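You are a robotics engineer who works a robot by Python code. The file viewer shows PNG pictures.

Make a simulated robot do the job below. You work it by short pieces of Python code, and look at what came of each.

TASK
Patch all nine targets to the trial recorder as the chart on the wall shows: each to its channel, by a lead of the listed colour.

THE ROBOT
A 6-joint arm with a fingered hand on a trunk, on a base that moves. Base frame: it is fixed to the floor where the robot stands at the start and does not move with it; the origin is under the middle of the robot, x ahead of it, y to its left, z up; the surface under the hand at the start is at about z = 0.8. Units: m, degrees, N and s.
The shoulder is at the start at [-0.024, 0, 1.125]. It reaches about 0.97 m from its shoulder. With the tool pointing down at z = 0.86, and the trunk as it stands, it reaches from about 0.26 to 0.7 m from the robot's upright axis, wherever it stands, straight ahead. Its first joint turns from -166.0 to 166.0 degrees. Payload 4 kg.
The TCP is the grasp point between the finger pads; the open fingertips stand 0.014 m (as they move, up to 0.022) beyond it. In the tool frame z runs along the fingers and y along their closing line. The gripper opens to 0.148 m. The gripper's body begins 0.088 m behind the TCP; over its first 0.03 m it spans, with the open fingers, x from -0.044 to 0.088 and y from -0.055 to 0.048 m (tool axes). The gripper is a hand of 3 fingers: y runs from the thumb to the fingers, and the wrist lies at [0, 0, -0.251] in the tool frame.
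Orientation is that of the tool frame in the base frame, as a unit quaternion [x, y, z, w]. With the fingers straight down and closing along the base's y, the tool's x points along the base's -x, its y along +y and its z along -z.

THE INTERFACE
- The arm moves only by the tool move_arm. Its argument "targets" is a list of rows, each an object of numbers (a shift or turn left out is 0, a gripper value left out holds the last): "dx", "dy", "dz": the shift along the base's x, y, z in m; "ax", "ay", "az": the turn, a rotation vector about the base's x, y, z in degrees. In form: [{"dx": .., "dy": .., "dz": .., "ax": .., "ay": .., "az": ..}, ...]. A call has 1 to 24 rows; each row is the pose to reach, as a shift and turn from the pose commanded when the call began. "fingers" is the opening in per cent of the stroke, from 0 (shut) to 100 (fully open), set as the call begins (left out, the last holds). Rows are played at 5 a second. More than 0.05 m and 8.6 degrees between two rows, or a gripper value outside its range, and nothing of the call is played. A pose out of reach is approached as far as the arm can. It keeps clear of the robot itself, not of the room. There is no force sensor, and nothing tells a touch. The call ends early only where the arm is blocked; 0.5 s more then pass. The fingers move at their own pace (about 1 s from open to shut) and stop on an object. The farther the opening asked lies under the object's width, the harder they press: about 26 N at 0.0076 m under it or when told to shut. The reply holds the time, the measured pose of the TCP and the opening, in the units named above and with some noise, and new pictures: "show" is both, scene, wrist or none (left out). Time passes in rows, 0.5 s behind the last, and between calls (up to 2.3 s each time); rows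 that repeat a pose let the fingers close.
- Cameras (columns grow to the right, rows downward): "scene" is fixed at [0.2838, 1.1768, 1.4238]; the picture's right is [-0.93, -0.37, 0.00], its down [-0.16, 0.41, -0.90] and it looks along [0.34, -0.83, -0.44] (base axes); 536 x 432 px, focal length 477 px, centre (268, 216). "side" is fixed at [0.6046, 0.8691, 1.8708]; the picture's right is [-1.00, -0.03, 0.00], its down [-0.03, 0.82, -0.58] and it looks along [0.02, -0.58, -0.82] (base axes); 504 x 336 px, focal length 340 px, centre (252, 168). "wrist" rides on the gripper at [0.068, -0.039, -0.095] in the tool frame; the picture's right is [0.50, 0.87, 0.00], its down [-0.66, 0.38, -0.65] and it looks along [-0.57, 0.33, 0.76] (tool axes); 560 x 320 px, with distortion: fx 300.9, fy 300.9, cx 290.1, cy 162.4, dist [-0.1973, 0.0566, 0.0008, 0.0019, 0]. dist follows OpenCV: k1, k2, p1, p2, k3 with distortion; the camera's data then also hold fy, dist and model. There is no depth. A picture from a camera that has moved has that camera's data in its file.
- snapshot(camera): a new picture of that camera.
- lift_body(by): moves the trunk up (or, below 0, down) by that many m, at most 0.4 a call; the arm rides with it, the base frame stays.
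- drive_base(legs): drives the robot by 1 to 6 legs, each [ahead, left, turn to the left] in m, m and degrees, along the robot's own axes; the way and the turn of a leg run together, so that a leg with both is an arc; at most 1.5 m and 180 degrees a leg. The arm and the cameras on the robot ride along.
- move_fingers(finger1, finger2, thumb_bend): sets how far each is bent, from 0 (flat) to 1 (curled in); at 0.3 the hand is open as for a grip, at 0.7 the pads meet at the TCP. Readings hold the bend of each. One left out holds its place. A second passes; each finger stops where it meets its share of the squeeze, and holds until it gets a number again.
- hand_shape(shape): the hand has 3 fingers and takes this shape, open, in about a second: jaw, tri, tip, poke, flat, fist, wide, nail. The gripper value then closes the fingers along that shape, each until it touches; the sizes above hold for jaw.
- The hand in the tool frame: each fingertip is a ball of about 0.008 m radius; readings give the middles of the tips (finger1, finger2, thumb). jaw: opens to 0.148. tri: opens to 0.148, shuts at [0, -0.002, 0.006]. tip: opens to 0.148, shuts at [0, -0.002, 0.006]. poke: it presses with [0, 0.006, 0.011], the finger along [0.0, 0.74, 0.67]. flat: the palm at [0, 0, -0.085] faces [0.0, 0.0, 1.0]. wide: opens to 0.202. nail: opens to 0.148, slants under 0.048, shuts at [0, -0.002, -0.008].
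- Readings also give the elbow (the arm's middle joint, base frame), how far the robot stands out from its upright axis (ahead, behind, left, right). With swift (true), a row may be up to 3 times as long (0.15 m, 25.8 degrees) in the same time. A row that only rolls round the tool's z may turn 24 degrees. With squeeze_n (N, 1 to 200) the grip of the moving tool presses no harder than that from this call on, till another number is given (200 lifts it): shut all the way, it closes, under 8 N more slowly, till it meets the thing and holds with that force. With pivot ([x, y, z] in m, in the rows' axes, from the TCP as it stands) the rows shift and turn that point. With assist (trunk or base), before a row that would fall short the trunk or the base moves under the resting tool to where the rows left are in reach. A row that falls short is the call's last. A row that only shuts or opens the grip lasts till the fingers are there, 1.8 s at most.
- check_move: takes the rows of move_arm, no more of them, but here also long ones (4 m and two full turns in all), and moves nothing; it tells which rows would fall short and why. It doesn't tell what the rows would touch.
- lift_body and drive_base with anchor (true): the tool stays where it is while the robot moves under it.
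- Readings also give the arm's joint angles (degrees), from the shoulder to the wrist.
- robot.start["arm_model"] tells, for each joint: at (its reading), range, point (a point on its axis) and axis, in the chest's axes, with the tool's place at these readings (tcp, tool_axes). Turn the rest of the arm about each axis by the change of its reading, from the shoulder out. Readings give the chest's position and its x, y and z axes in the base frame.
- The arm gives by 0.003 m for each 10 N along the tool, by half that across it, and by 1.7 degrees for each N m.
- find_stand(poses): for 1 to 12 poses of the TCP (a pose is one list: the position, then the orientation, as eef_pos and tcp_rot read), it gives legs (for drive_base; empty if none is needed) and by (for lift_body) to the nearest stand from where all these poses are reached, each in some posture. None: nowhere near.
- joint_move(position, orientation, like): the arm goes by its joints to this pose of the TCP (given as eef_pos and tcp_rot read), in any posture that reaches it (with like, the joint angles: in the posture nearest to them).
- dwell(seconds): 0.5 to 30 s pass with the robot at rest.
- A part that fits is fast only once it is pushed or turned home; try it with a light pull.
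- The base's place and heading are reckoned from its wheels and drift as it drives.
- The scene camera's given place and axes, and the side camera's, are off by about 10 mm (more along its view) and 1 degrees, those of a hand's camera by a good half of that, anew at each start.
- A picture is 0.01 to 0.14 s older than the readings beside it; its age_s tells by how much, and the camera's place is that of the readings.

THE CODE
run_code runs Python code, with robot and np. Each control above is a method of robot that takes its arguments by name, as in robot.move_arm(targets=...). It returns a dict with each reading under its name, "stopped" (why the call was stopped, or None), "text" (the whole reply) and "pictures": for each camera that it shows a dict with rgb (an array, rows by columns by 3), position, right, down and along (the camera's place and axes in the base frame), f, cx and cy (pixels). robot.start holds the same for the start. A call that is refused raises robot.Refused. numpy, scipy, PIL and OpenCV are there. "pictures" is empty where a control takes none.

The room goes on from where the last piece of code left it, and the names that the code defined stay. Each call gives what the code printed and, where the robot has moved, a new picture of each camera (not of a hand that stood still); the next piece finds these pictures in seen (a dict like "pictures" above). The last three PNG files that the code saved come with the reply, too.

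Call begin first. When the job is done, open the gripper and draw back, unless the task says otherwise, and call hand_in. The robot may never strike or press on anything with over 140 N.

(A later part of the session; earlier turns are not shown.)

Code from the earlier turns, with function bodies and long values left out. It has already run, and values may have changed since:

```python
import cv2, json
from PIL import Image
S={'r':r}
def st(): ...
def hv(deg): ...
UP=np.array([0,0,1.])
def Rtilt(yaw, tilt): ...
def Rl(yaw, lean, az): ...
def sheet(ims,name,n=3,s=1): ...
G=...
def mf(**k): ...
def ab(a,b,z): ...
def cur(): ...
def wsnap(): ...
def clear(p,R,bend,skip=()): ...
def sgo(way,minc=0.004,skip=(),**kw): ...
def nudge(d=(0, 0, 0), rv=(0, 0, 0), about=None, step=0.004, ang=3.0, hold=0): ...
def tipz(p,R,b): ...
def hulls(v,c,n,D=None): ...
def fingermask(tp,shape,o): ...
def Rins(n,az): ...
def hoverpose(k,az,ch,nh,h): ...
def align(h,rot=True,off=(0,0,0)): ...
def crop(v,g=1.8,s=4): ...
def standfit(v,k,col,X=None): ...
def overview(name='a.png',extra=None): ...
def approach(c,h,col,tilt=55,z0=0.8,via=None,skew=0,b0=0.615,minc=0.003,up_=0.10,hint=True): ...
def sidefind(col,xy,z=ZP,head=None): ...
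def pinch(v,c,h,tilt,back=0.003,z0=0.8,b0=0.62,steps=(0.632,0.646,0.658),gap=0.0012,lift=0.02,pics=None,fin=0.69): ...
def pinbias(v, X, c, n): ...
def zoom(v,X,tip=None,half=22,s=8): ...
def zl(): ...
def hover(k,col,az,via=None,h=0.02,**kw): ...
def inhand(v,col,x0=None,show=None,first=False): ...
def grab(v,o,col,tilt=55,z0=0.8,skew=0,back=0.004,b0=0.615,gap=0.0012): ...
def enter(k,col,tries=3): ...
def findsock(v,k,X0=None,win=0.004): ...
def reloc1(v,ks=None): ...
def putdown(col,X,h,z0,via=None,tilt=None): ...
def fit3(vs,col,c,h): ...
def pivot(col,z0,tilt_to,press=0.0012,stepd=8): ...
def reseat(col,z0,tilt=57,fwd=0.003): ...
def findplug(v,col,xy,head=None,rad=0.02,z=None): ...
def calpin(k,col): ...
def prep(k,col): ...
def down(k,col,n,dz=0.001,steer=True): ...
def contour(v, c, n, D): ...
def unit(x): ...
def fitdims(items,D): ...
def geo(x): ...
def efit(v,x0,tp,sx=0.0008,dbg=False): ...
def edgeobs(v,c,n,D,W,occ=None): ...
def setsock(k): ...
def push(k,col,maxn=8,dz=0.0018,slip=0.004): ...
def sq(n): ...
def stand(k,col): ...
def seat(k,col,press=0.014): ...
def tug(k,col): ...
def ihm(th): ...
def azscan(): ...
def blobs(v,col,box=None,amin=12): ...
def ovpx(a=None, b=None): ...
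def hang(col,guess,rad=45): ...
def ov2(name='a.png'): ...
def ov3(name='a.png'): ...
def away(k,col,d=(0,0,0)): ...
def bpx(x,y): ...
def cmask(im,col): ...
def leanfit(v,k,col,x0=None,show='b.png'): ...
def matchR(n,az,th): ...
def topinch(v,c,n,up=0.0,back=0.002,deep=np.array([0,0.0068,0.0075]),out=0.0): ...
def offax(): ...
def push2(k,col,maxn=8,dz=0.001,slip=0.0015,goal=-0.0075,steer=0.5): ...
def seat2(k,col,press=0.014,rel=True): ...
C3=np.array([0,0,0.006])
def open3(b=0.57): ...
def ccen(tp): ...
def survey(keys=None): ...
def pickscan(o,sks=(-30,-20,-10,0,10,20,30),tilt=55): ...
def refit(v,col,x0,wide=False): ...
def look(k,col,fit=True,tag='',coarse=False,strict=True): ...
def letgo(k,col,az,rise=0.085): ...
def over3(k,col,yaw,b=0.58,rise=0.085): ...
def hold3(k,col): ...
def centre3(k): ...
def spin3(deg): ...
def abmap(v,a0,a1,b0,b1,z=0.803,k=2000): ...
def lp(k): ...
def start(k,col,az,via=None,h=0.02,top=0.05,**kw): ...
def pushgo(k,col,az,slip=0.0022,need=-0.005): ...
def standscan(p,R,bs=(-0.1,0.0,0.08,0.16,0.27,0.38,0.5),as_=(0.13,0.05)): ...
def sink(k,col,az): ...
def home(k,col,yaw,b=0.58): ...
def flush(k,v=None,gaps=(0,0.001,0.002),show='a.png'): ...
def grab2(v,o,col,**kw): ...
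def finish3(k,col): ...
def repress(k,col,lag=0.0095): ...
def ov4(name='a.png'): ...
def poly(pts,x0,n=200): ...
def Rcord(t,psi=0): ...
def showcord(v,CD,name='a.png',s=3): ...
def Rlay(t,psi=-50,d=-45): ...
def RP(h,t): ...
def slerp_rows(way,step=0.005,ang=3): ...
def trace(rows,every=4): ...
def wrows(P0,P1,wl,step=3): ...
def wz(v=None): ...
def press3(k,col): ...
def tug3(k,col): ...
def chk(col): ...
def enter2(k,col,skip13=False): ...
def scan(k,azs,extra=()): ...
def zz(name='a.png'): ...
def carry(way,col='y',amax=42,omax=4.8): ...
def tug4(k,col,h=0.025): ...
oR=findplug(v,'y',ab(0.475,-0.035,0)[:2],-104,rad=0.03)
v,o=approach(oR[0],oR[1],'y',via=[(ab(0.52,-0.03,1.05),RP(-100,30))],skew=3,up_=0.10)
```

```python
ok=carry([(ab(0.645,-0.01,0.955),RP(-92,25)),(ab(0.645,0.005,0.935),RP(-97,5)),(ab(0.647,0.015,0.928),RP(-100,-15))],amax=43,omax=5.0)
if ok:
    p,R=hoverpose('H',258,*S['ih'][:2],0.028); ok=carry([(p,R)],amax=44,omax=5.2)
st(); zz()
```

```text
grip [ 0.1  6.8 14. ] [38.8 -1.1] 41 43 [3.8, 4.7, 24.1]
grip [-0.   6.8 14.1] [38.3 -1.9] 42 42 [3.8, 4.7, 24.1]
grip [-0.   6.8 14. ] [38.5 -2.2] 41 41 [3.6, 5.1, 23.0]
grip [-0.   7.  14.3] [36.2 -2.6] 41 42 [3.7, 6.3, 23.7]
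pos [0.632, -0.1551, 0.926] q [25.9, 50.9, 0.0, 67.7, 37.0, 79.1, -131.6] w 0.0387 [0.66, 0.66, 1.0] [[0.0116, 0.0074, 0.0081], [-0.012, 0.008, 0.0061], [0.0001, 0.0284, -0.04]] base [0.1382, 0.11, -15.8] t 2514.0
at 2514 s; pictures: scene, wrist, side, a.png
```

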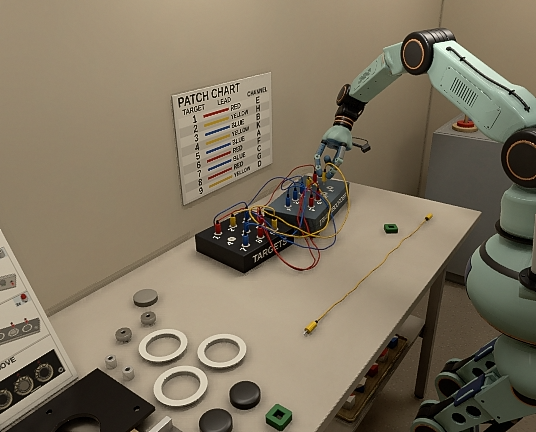

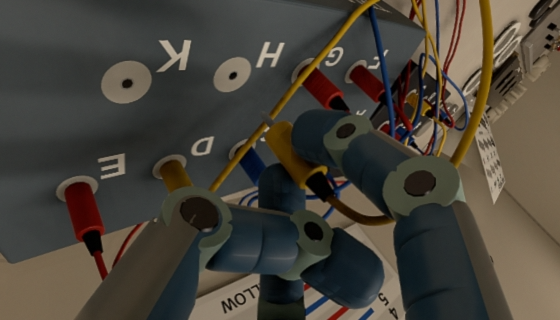

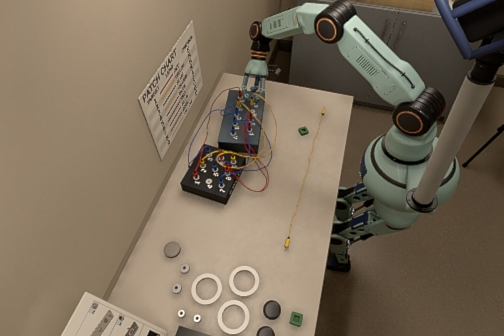

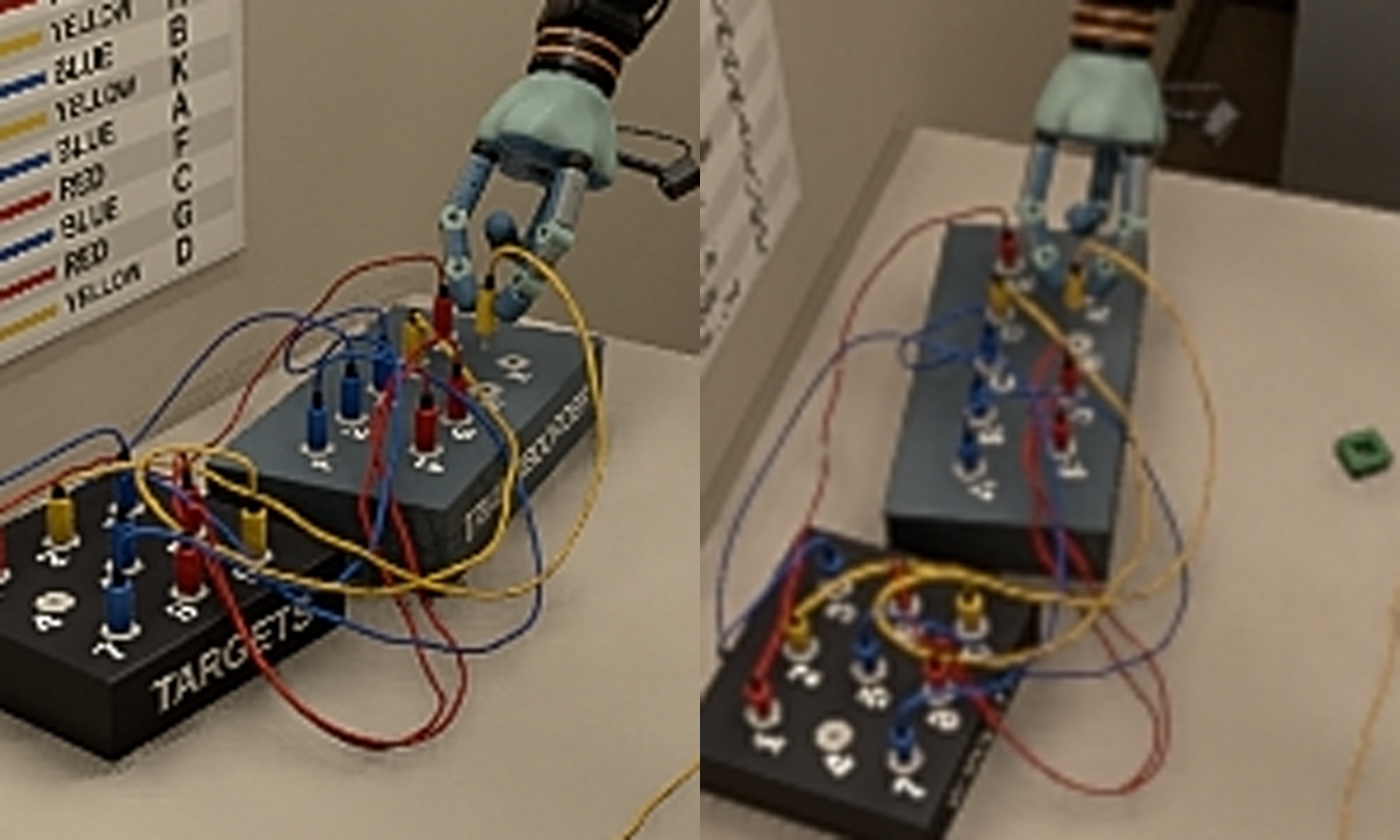

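```python
start('H','y',258,h=0.018,top=0)
```

```text
insert clearance {'rbox': 0.0172, 'D': 0.0189}
pos [0.6321, -0.1562, 0.9162] q [25.4, 50.7, 0.0, 68.9, 35.6, 76.5, -130.4] w 0.039 [0.66, 0.66, 1.0] [[0.0116, 0.0074, 0.0081], [-0.012, 0.008, 0.0061], [0.0001, 0.0284, -0.04]] base [0.1382, 0.11, -15.8] t 2514.6
reloc 2 [-1.4 -2.   0. ]
hover far -1.5 side -1.7 h 16.6 | tilt [-0.6 -0.9] ih [ 0.1  7.  14.2] [37.2 -2.3] 42 / 42 disc 72
(np.float64(3.7), np.float64(6.0), np.float64(23.7))
at 2515 s; pictures: scene, wrist, side, b.png
```

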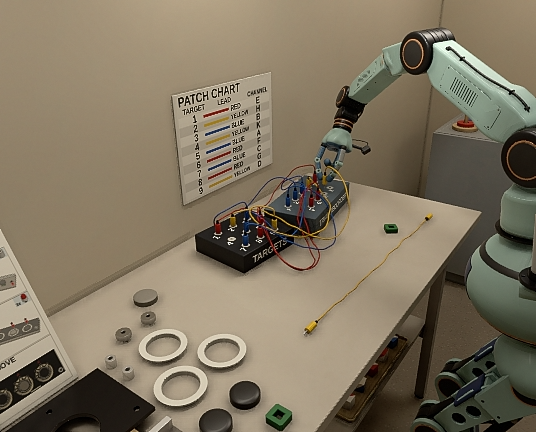

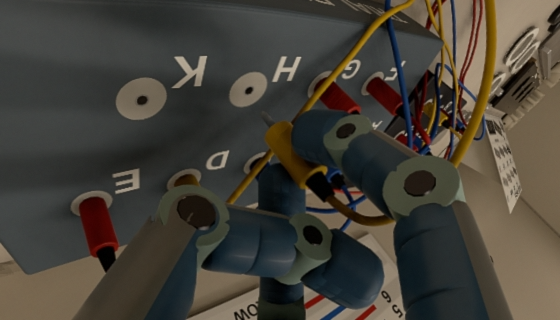

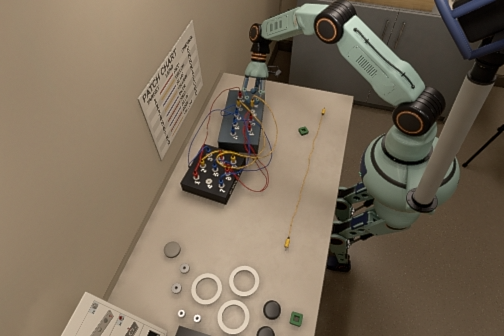

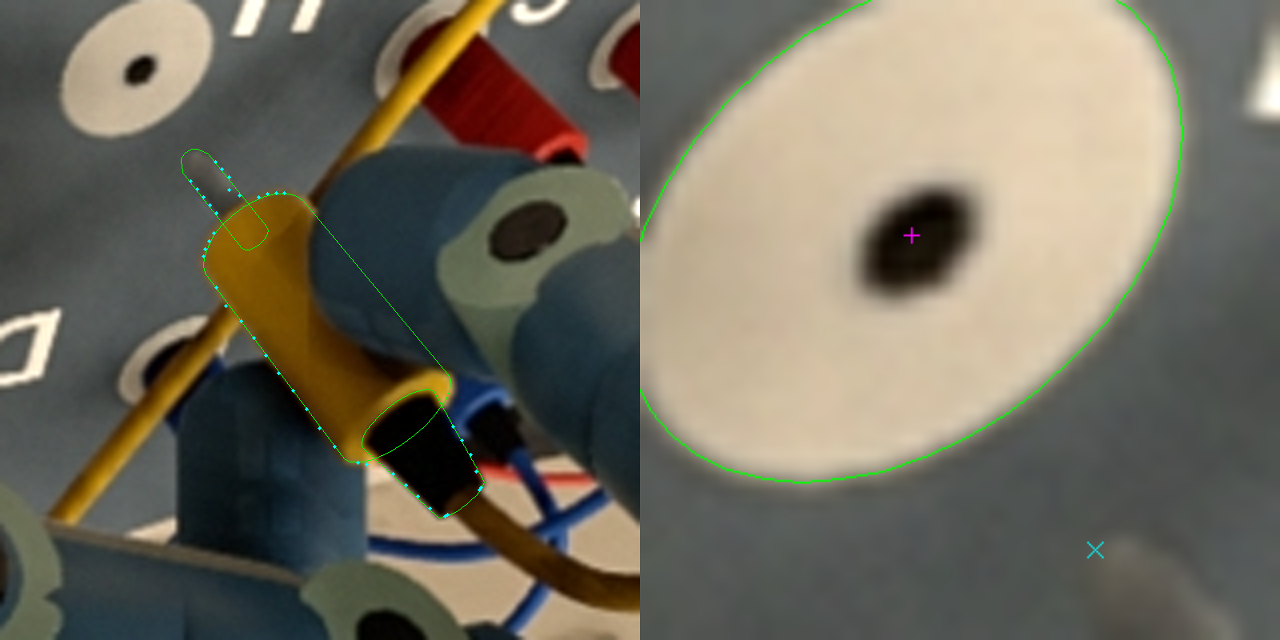

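```python
def enter3(k,col):
    align(0.012,False); look(k,col,tag='12mm',coarse=True,strict=False)
    align(0.007,False); look(k,col,tag='7mm',strict=False)
    align(0.003,False); look(k,col,tag='3mm'); ims=[zl()]
    if np.abs(S['L']['n'][:2]).max()<0.07:
        for i in range(6):
            ims+=down(k,col,1)
            if S['L']['h']<-0.0014 or np.abs(S['L']['n'][:2]).max()>0.09: break
    sheet(ims+[cv2.resize(S['dbg'],(352,352))],'a.png',4,1.0); print(offax())
enter3('H','y')
```

```text
12mm far -0.5 side 0.3 h 12.1 | tilt [-1.7 -1.9] ih [-0.3  7.2 14.6] [38.6 -1.6] 39 / 41 disc 72
7mm far -0.6 side 0.3 h 7.1 | tilt [-0.9 -0.9] ih [ 0.1  7.  14.1] [37.3 -2.1] 41 / 42 disc 68
3mm far -0.8 side 0.3 h 3.0 | tilt [-2.4 -2.1] ih [ 0.   7.  14.3] [38.9 -1.1] 41 / 42 disc 69
down far 1.0 side -0.0 h 1.6 | tilt [-1.3 -1.1] ih [ 0.3  6.9 14. ] [37.7 -1.8] 41 / 42 disc 68
down far -0.3 side 0.3 h 1.6 | tilt [-1.7 -1.5] ih [ 0.2  6.9 14.2] [38.2 -1.5] 41 / 42 disc 68
down far -0.1 side 0.3 h -1.1 | tilt [-2.7 -2.5] ih [ 0.   7.  14.2] [39.4 -0.8] 42 / 42 disc 68
down far -1.0 side 0.1 h -1.5 | tilt [-2.8 -2.8] ih [ 0.1  7.  14.1] [39.6 -0.8] 43 / 43 disc 66
(np.float64(3.9), np.float64(5.9), np.float64(23.7))
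at 2519 s; pictures: scene, wrist, side, a.png
```

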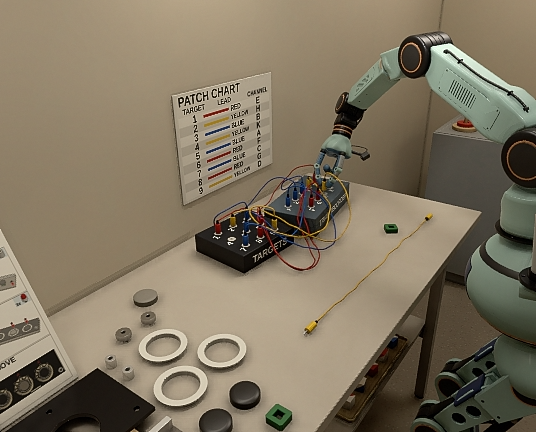

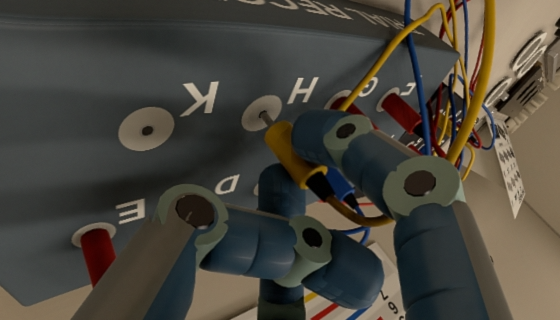

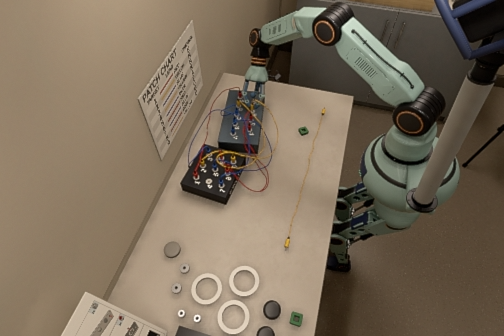

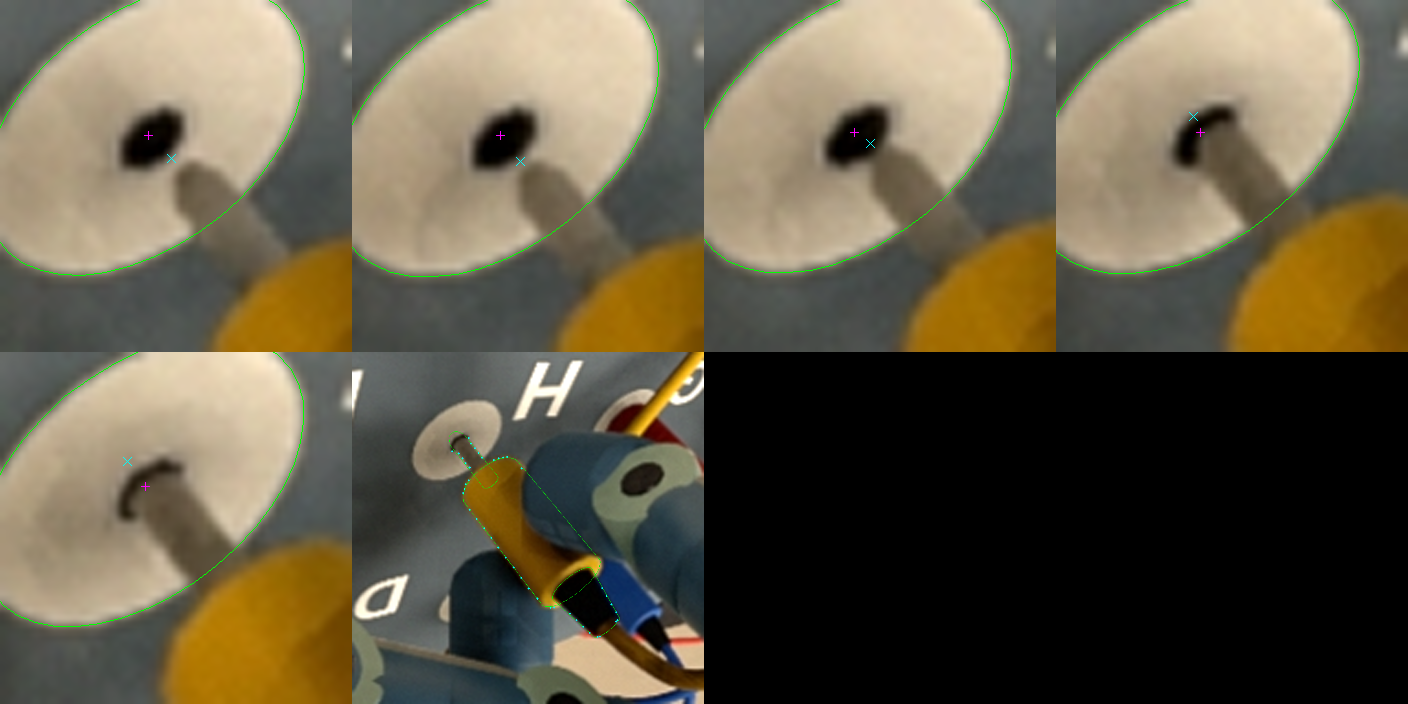

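```python
print(sink('H','y',258))
```

```text
down far -0.8 side 0.1 h -1.4 | tilt [-2.2 -2.3] ih [ 0.1  6.9 14. ] [39.  -1.2] 43 / 43 disc 67
down far -2.0 side -0.1 h -1.9 | tilt [-3.7 -3.5] ih [ 0.4  6.8 13.7] [40.6 -0.2] 41 / 43 disc 63
down far -1.7 side -0.2 h -2.9 | tilt [-3.8 -4.1] ih [ 0.   7.2 14.1] [41.2 -0.2] 41 / 43 disc 61
push far -1.2 side -0.0 h -3.0 | tilt [-1.9 -2.3] ih [ 0.5  7.1 13.5] [38.9 -1.5] 39 / 42 disc 60
    hand down 0.4 of 1.0; off/along/sep 3.1 5.0 23.9
push far -1.2 side -0.1 h -4.0 | tilt [-4.1 -2.2] ih [ 0.5  7.5 13.6] [39.5  0.6] 39 / 42 disc 60
    hand down 1.5 of 2.0; off/along/sep 3.0 4.9 23.5
push far -11.9 side 0.2 h -1.8 | tilt [-19.2 -14.6] ih [ 1.4  7.1 12.6] [56.5 12.1] 37 / 40 disc 58
    hand down 3.0 of 3.0; off/along/sep 3.2 3.9 23.5
not let go
False
at 2522 s; pictures: scene, wrist, side, d.png
```

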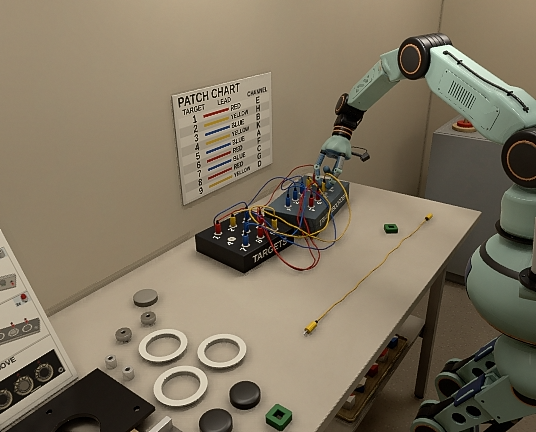

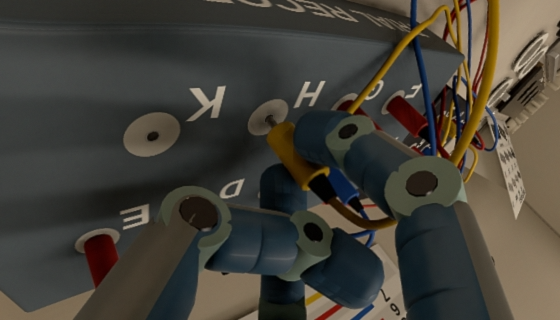

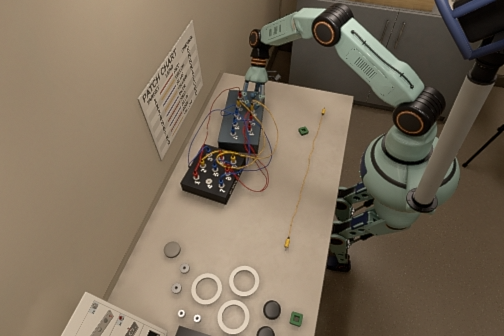

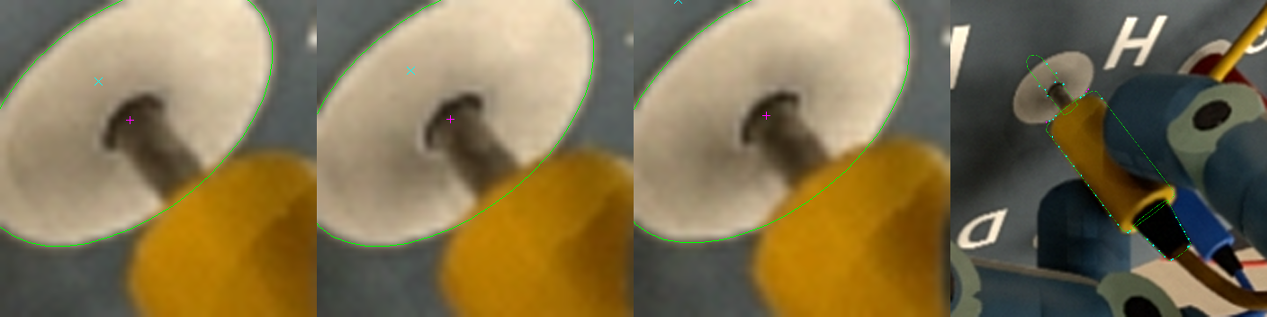

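```python
x0=np.array([0.5,7.6,13.3,39.5/2,0.3]); print(S['ih'][2]); S['ih']=geo(x0)+(x0,)
look('H','y',tag='again'); ims=[zl()]
for i in range(4):
    if S['L']['h']<-0.0062 or offax()[0]>5.5 or np.abs(S['L']['n'][:2]).max()>0.14: break
    L=S['L']; c_=(L['X']-L['c'])*[1,1,0]*0.3; c_*=min(1,0.0004/max(np.linalg.norm(c_),1e-9))
    nudge(c_-UP*0.001,step=0.002); look('H','y',tag='push'); ims.append(zl()); print(offax())
sheet(ims+[cv2.resize(S['dbg'],(352,352))],'d.png',3,1.2)
```

```text
[ 1.3798  7.1186 12.6309 28.2275  6.0307]
again far -2.6 side -0.2 h -4.6 | tilt [-6.2 -4.7] ih [ 0.5  7.7 13.6] [42.5  1.9] 37 / 42 disc 58
push far -1.7 side -0.3 h -6.8 | tilt [-5.7 -5.7] ih [ 0.  8. 14.] [43.4  1.3] 36 / 38 disc 56
(np.float64(4.0), np.float64(4.6), np.float64(23.5))
at 2523 s; pictures: scene, wrist, side, d.png
```

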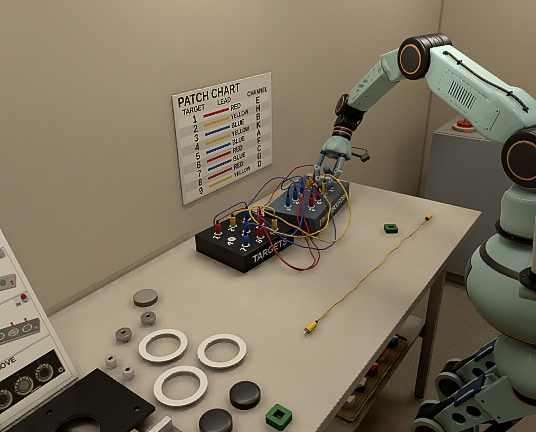

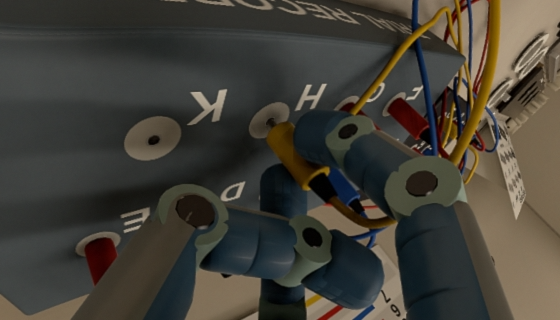

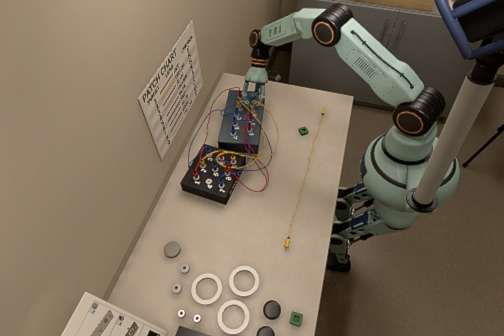

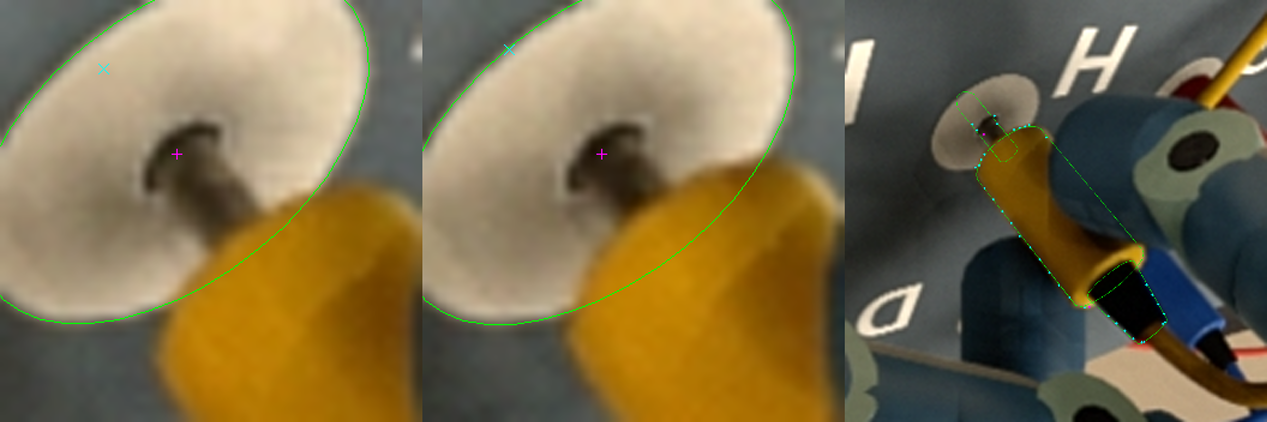

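```python
def letgo2(k,col,az,rise=0.095,back=0.014):
    mf(finger1=0.645,finger2=0.645); mf(finger1=0.62,finger2=0.62)
    v=wsnap(); c,n,x,X=leanfit(v,k,col,show='a.png'); S['lf']=(v,c,n,x,X); B=c-n*0.0215
    nudge(UP*0.006+hv(az)*back,step=0.003); nudge(UP*0.02+hv(az)*0.004,step=0.004); R=Rtilt(az,0)
    sgo([(B+UP*0.05+hv(az)*(0.01+back),Rl(az,18,az+180)),(B+UP*rise+hv(az)*0.005-R@C3,R)],step=0.008,ang=4)
    Image.fromarray(cv2.resize(wsnap()['rgb'],None,fx=1.6,fy=1.6)).save('b.png'); ov2('c.png')
letgo2('H','y',258); st()
for yaw in range(-120,0,10):
    R=Rtilt(yaw,0); print(yaw, clear(G['H']+UP*0.034-R@C3,R,[0.615]*3))
```

```text
lean 8.7 toward az 62 depth 7.1
pos [0.6329, -0.1403, 1.0073] q [11.1, 29.7, 0.0, 83.0, 1.6, 59.4, -105.2] w 0.0368 [0.62, 0.62, 1.0] [[0.0198, 0.0123, 0.0061], [-0.0193, 0.0123, 0.0059], [-0.0005, 0.0272, -0.0389]] base [0.1382, 0.11, -15.8] t 2530.6
-120 {'G': 0.0169, 'C': 0.0172, 'D': 0.0233}
-110 {'G': 0.0228, 'C': 0.0135}
-100 {'C': 0.0128}
-90 {'C': 0.0152}
-80 {'G': 0.0225, 'C': 0.0199}
-70 {'G': 0.0165}
-60 {'G': 0.0096}
-50 {'G': 0.0033, 'D': 0.0197}
-40 {'G': -0.0008, 'D': 0.0151}
-30 {'G': -0.0007, 'D': 0.013}
-20 {'G': 0.0036, 'D': 0.0139}
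-10 {'G': 0.01, 'C': 0.0227, 'D': 0.0177}
at 2531 s; pictures: scene, wrist, side, a.png, b.png, c.png
```

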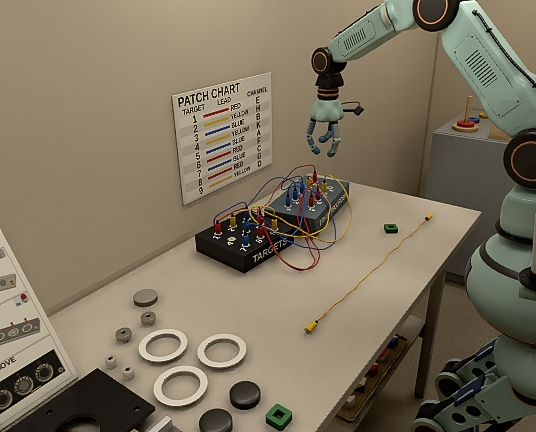

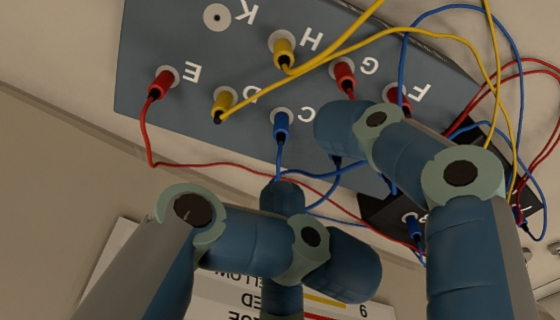

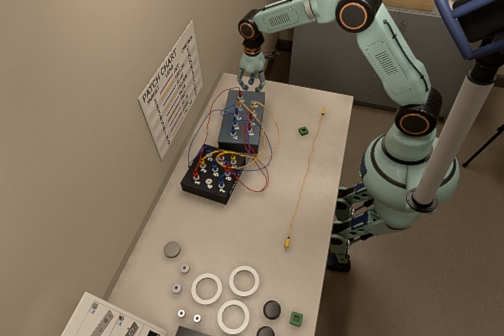

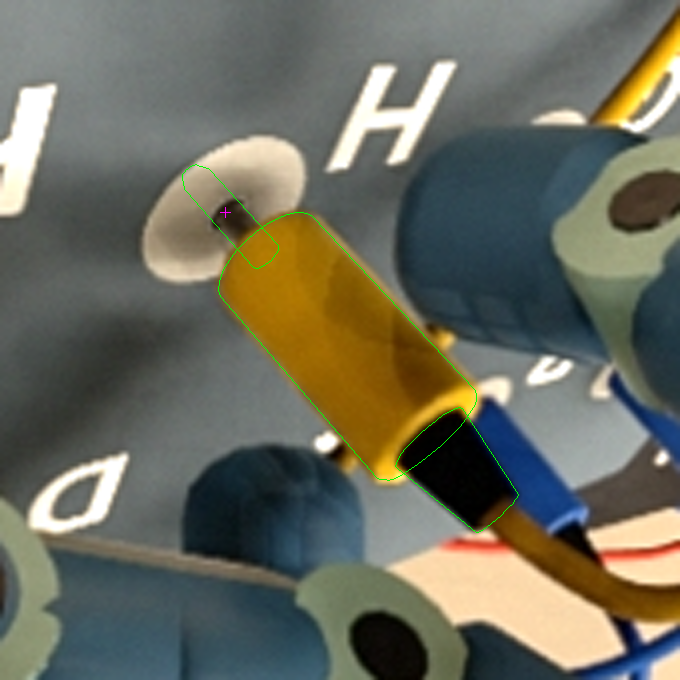

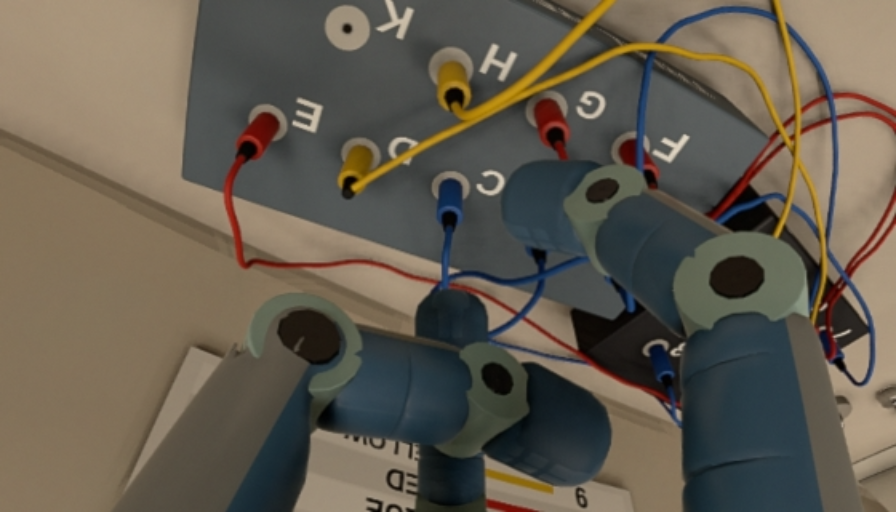

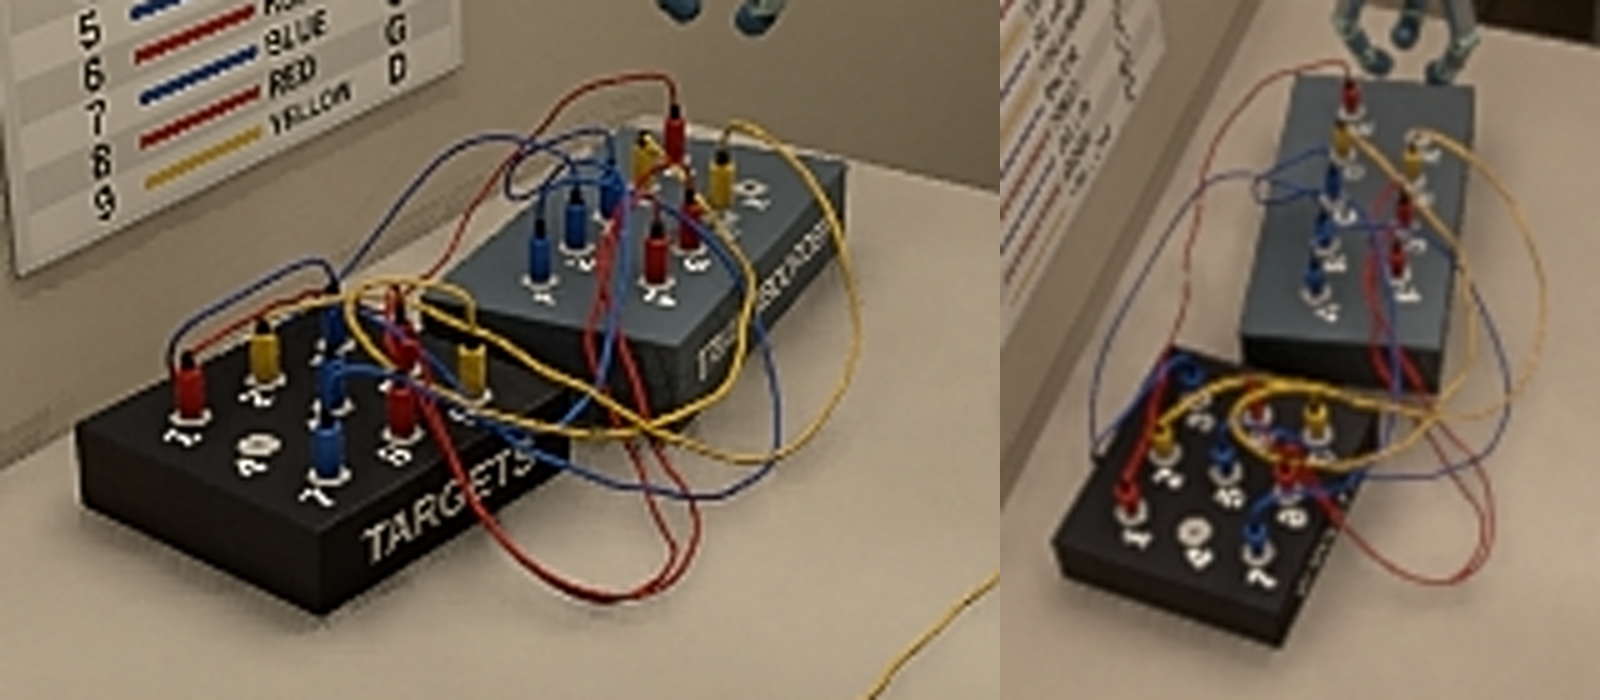

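```python
p,R=cur(); sgo([(p+UP*0.01,Rtilt(180,0))],step=0.01,ang=7); over3('H','y',106,0.625,rise=0.095)
```

```text
{'G': 0.0077, 'D': 0.0171}
fingers at [0.62, 0.62, 0.61]
lean 4.7 toward az 173 depth 8.9
at 2546 s; pictures: scene, wrist, side, b.png, c.png
```

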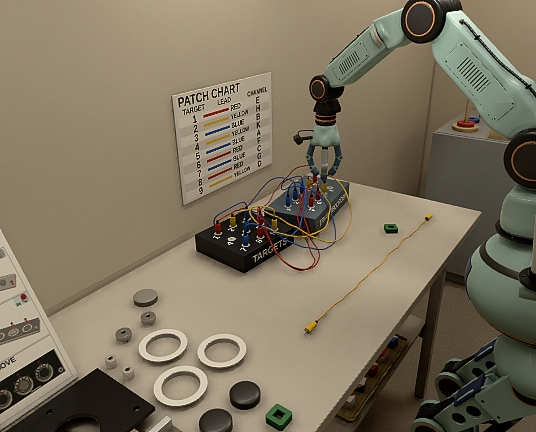

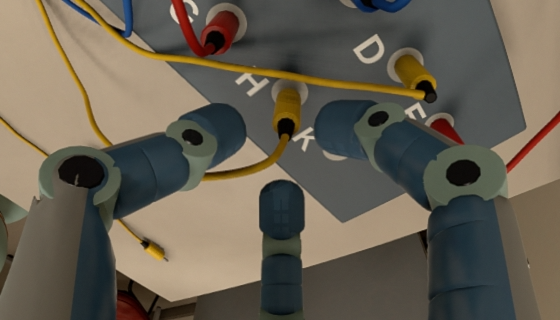

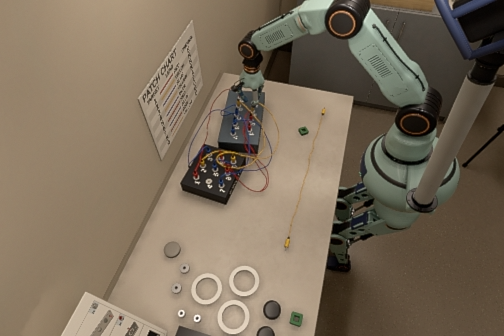

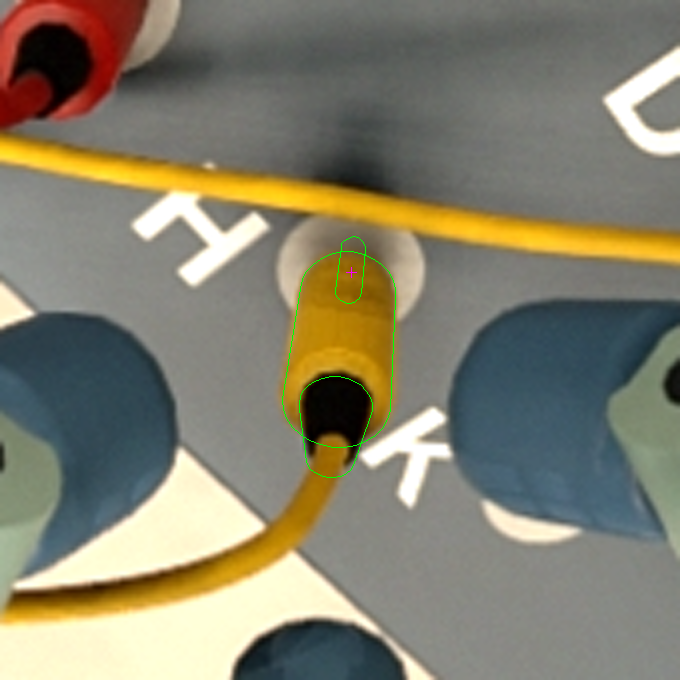

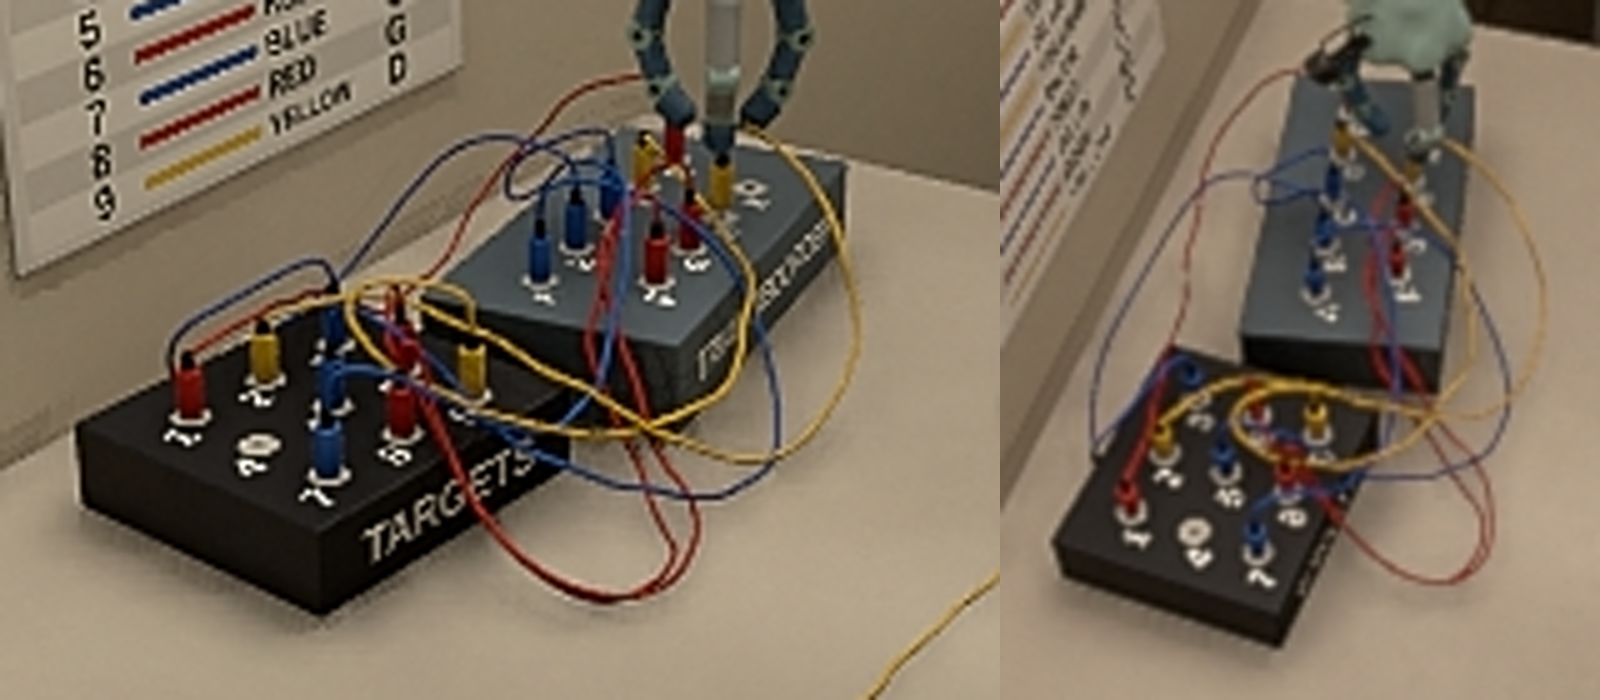

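```python
hold3('H','y')
Image.fromarray(cv2.resize(wsnap()['rgb'][40:240,170:400],None,fx=3,fy=3,interpolation=cv2.INTER_CUBIC)).save('b.png')
```

```text
[0.67, 0.68, 0.7] [[0.0105, 0.0063, 0.0065], [-0.0099, 0.0048, 0.0065], [-0.0001, -0.0078, 0.0072]]
hold at [-0.7 -1.6 40.9]
at 2553 s; pictures: scene, wrist, side, b.png
```

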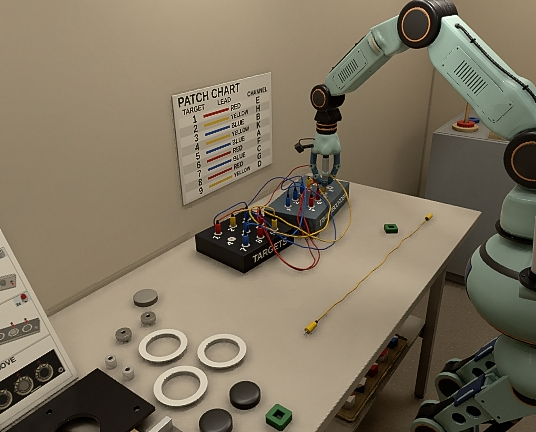

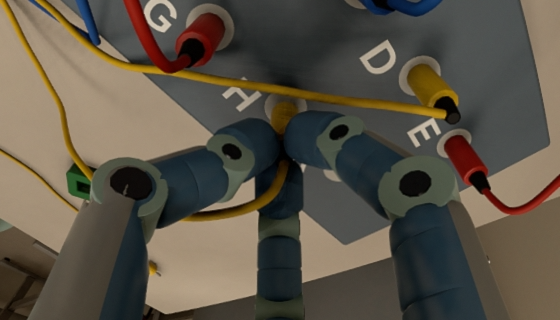

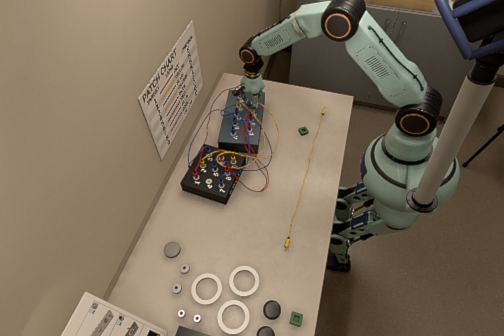

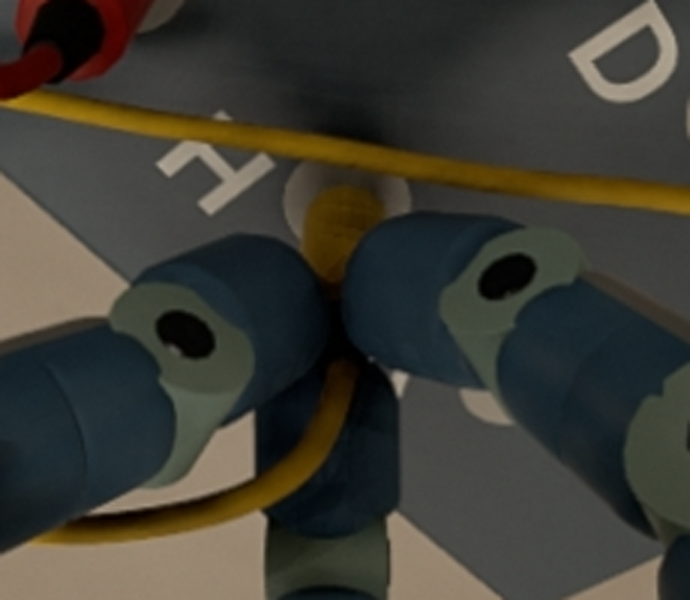

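```python
finish3('H','y')
```

```text
moved [0.6, 2.1, 5.7, 6.0, 6.9, 7.1] tips end at 33.8
[0.69, 0.69, 0.7] [[0.0079, 0.0049, 0.0061], [-0.0092, 0.0039, 0.0068], [0.0004, -0.0079, 0.0073]]
gap -0.003
tug clearance {'rbox': 0.0157, 'G': 0.0077, 'D': 0.0135}
[0.67, 0.65, 0.67] [[0.0121, 0.0069, 0.0065], [-0.0135, 0.0079, 0.0065], [0.0005, -0.0141, 0.0068]]
[0.67, 0.66, 0.67] [[0.0121, 0.0069, 0.0065], [-0.0122, 0.0072, 0.0073], [0.0005, -0.0141, 0.0068]]
gap after pull -0.003
placed {'1': 'r', 'E': 'r', 'B': 'b', '3': 'b', 'F': 'r', '6': 'r', 'G': 'r', '8': 'r', 'A': 'b', '5': 'b', 'C': 'b', '7': 'b', '9': 'y', 'D': 'y', '2': 'y', 'H': 'y'}
at 2575 s; pictures: scene, wrist, side, b.png, a.png, c.png
```

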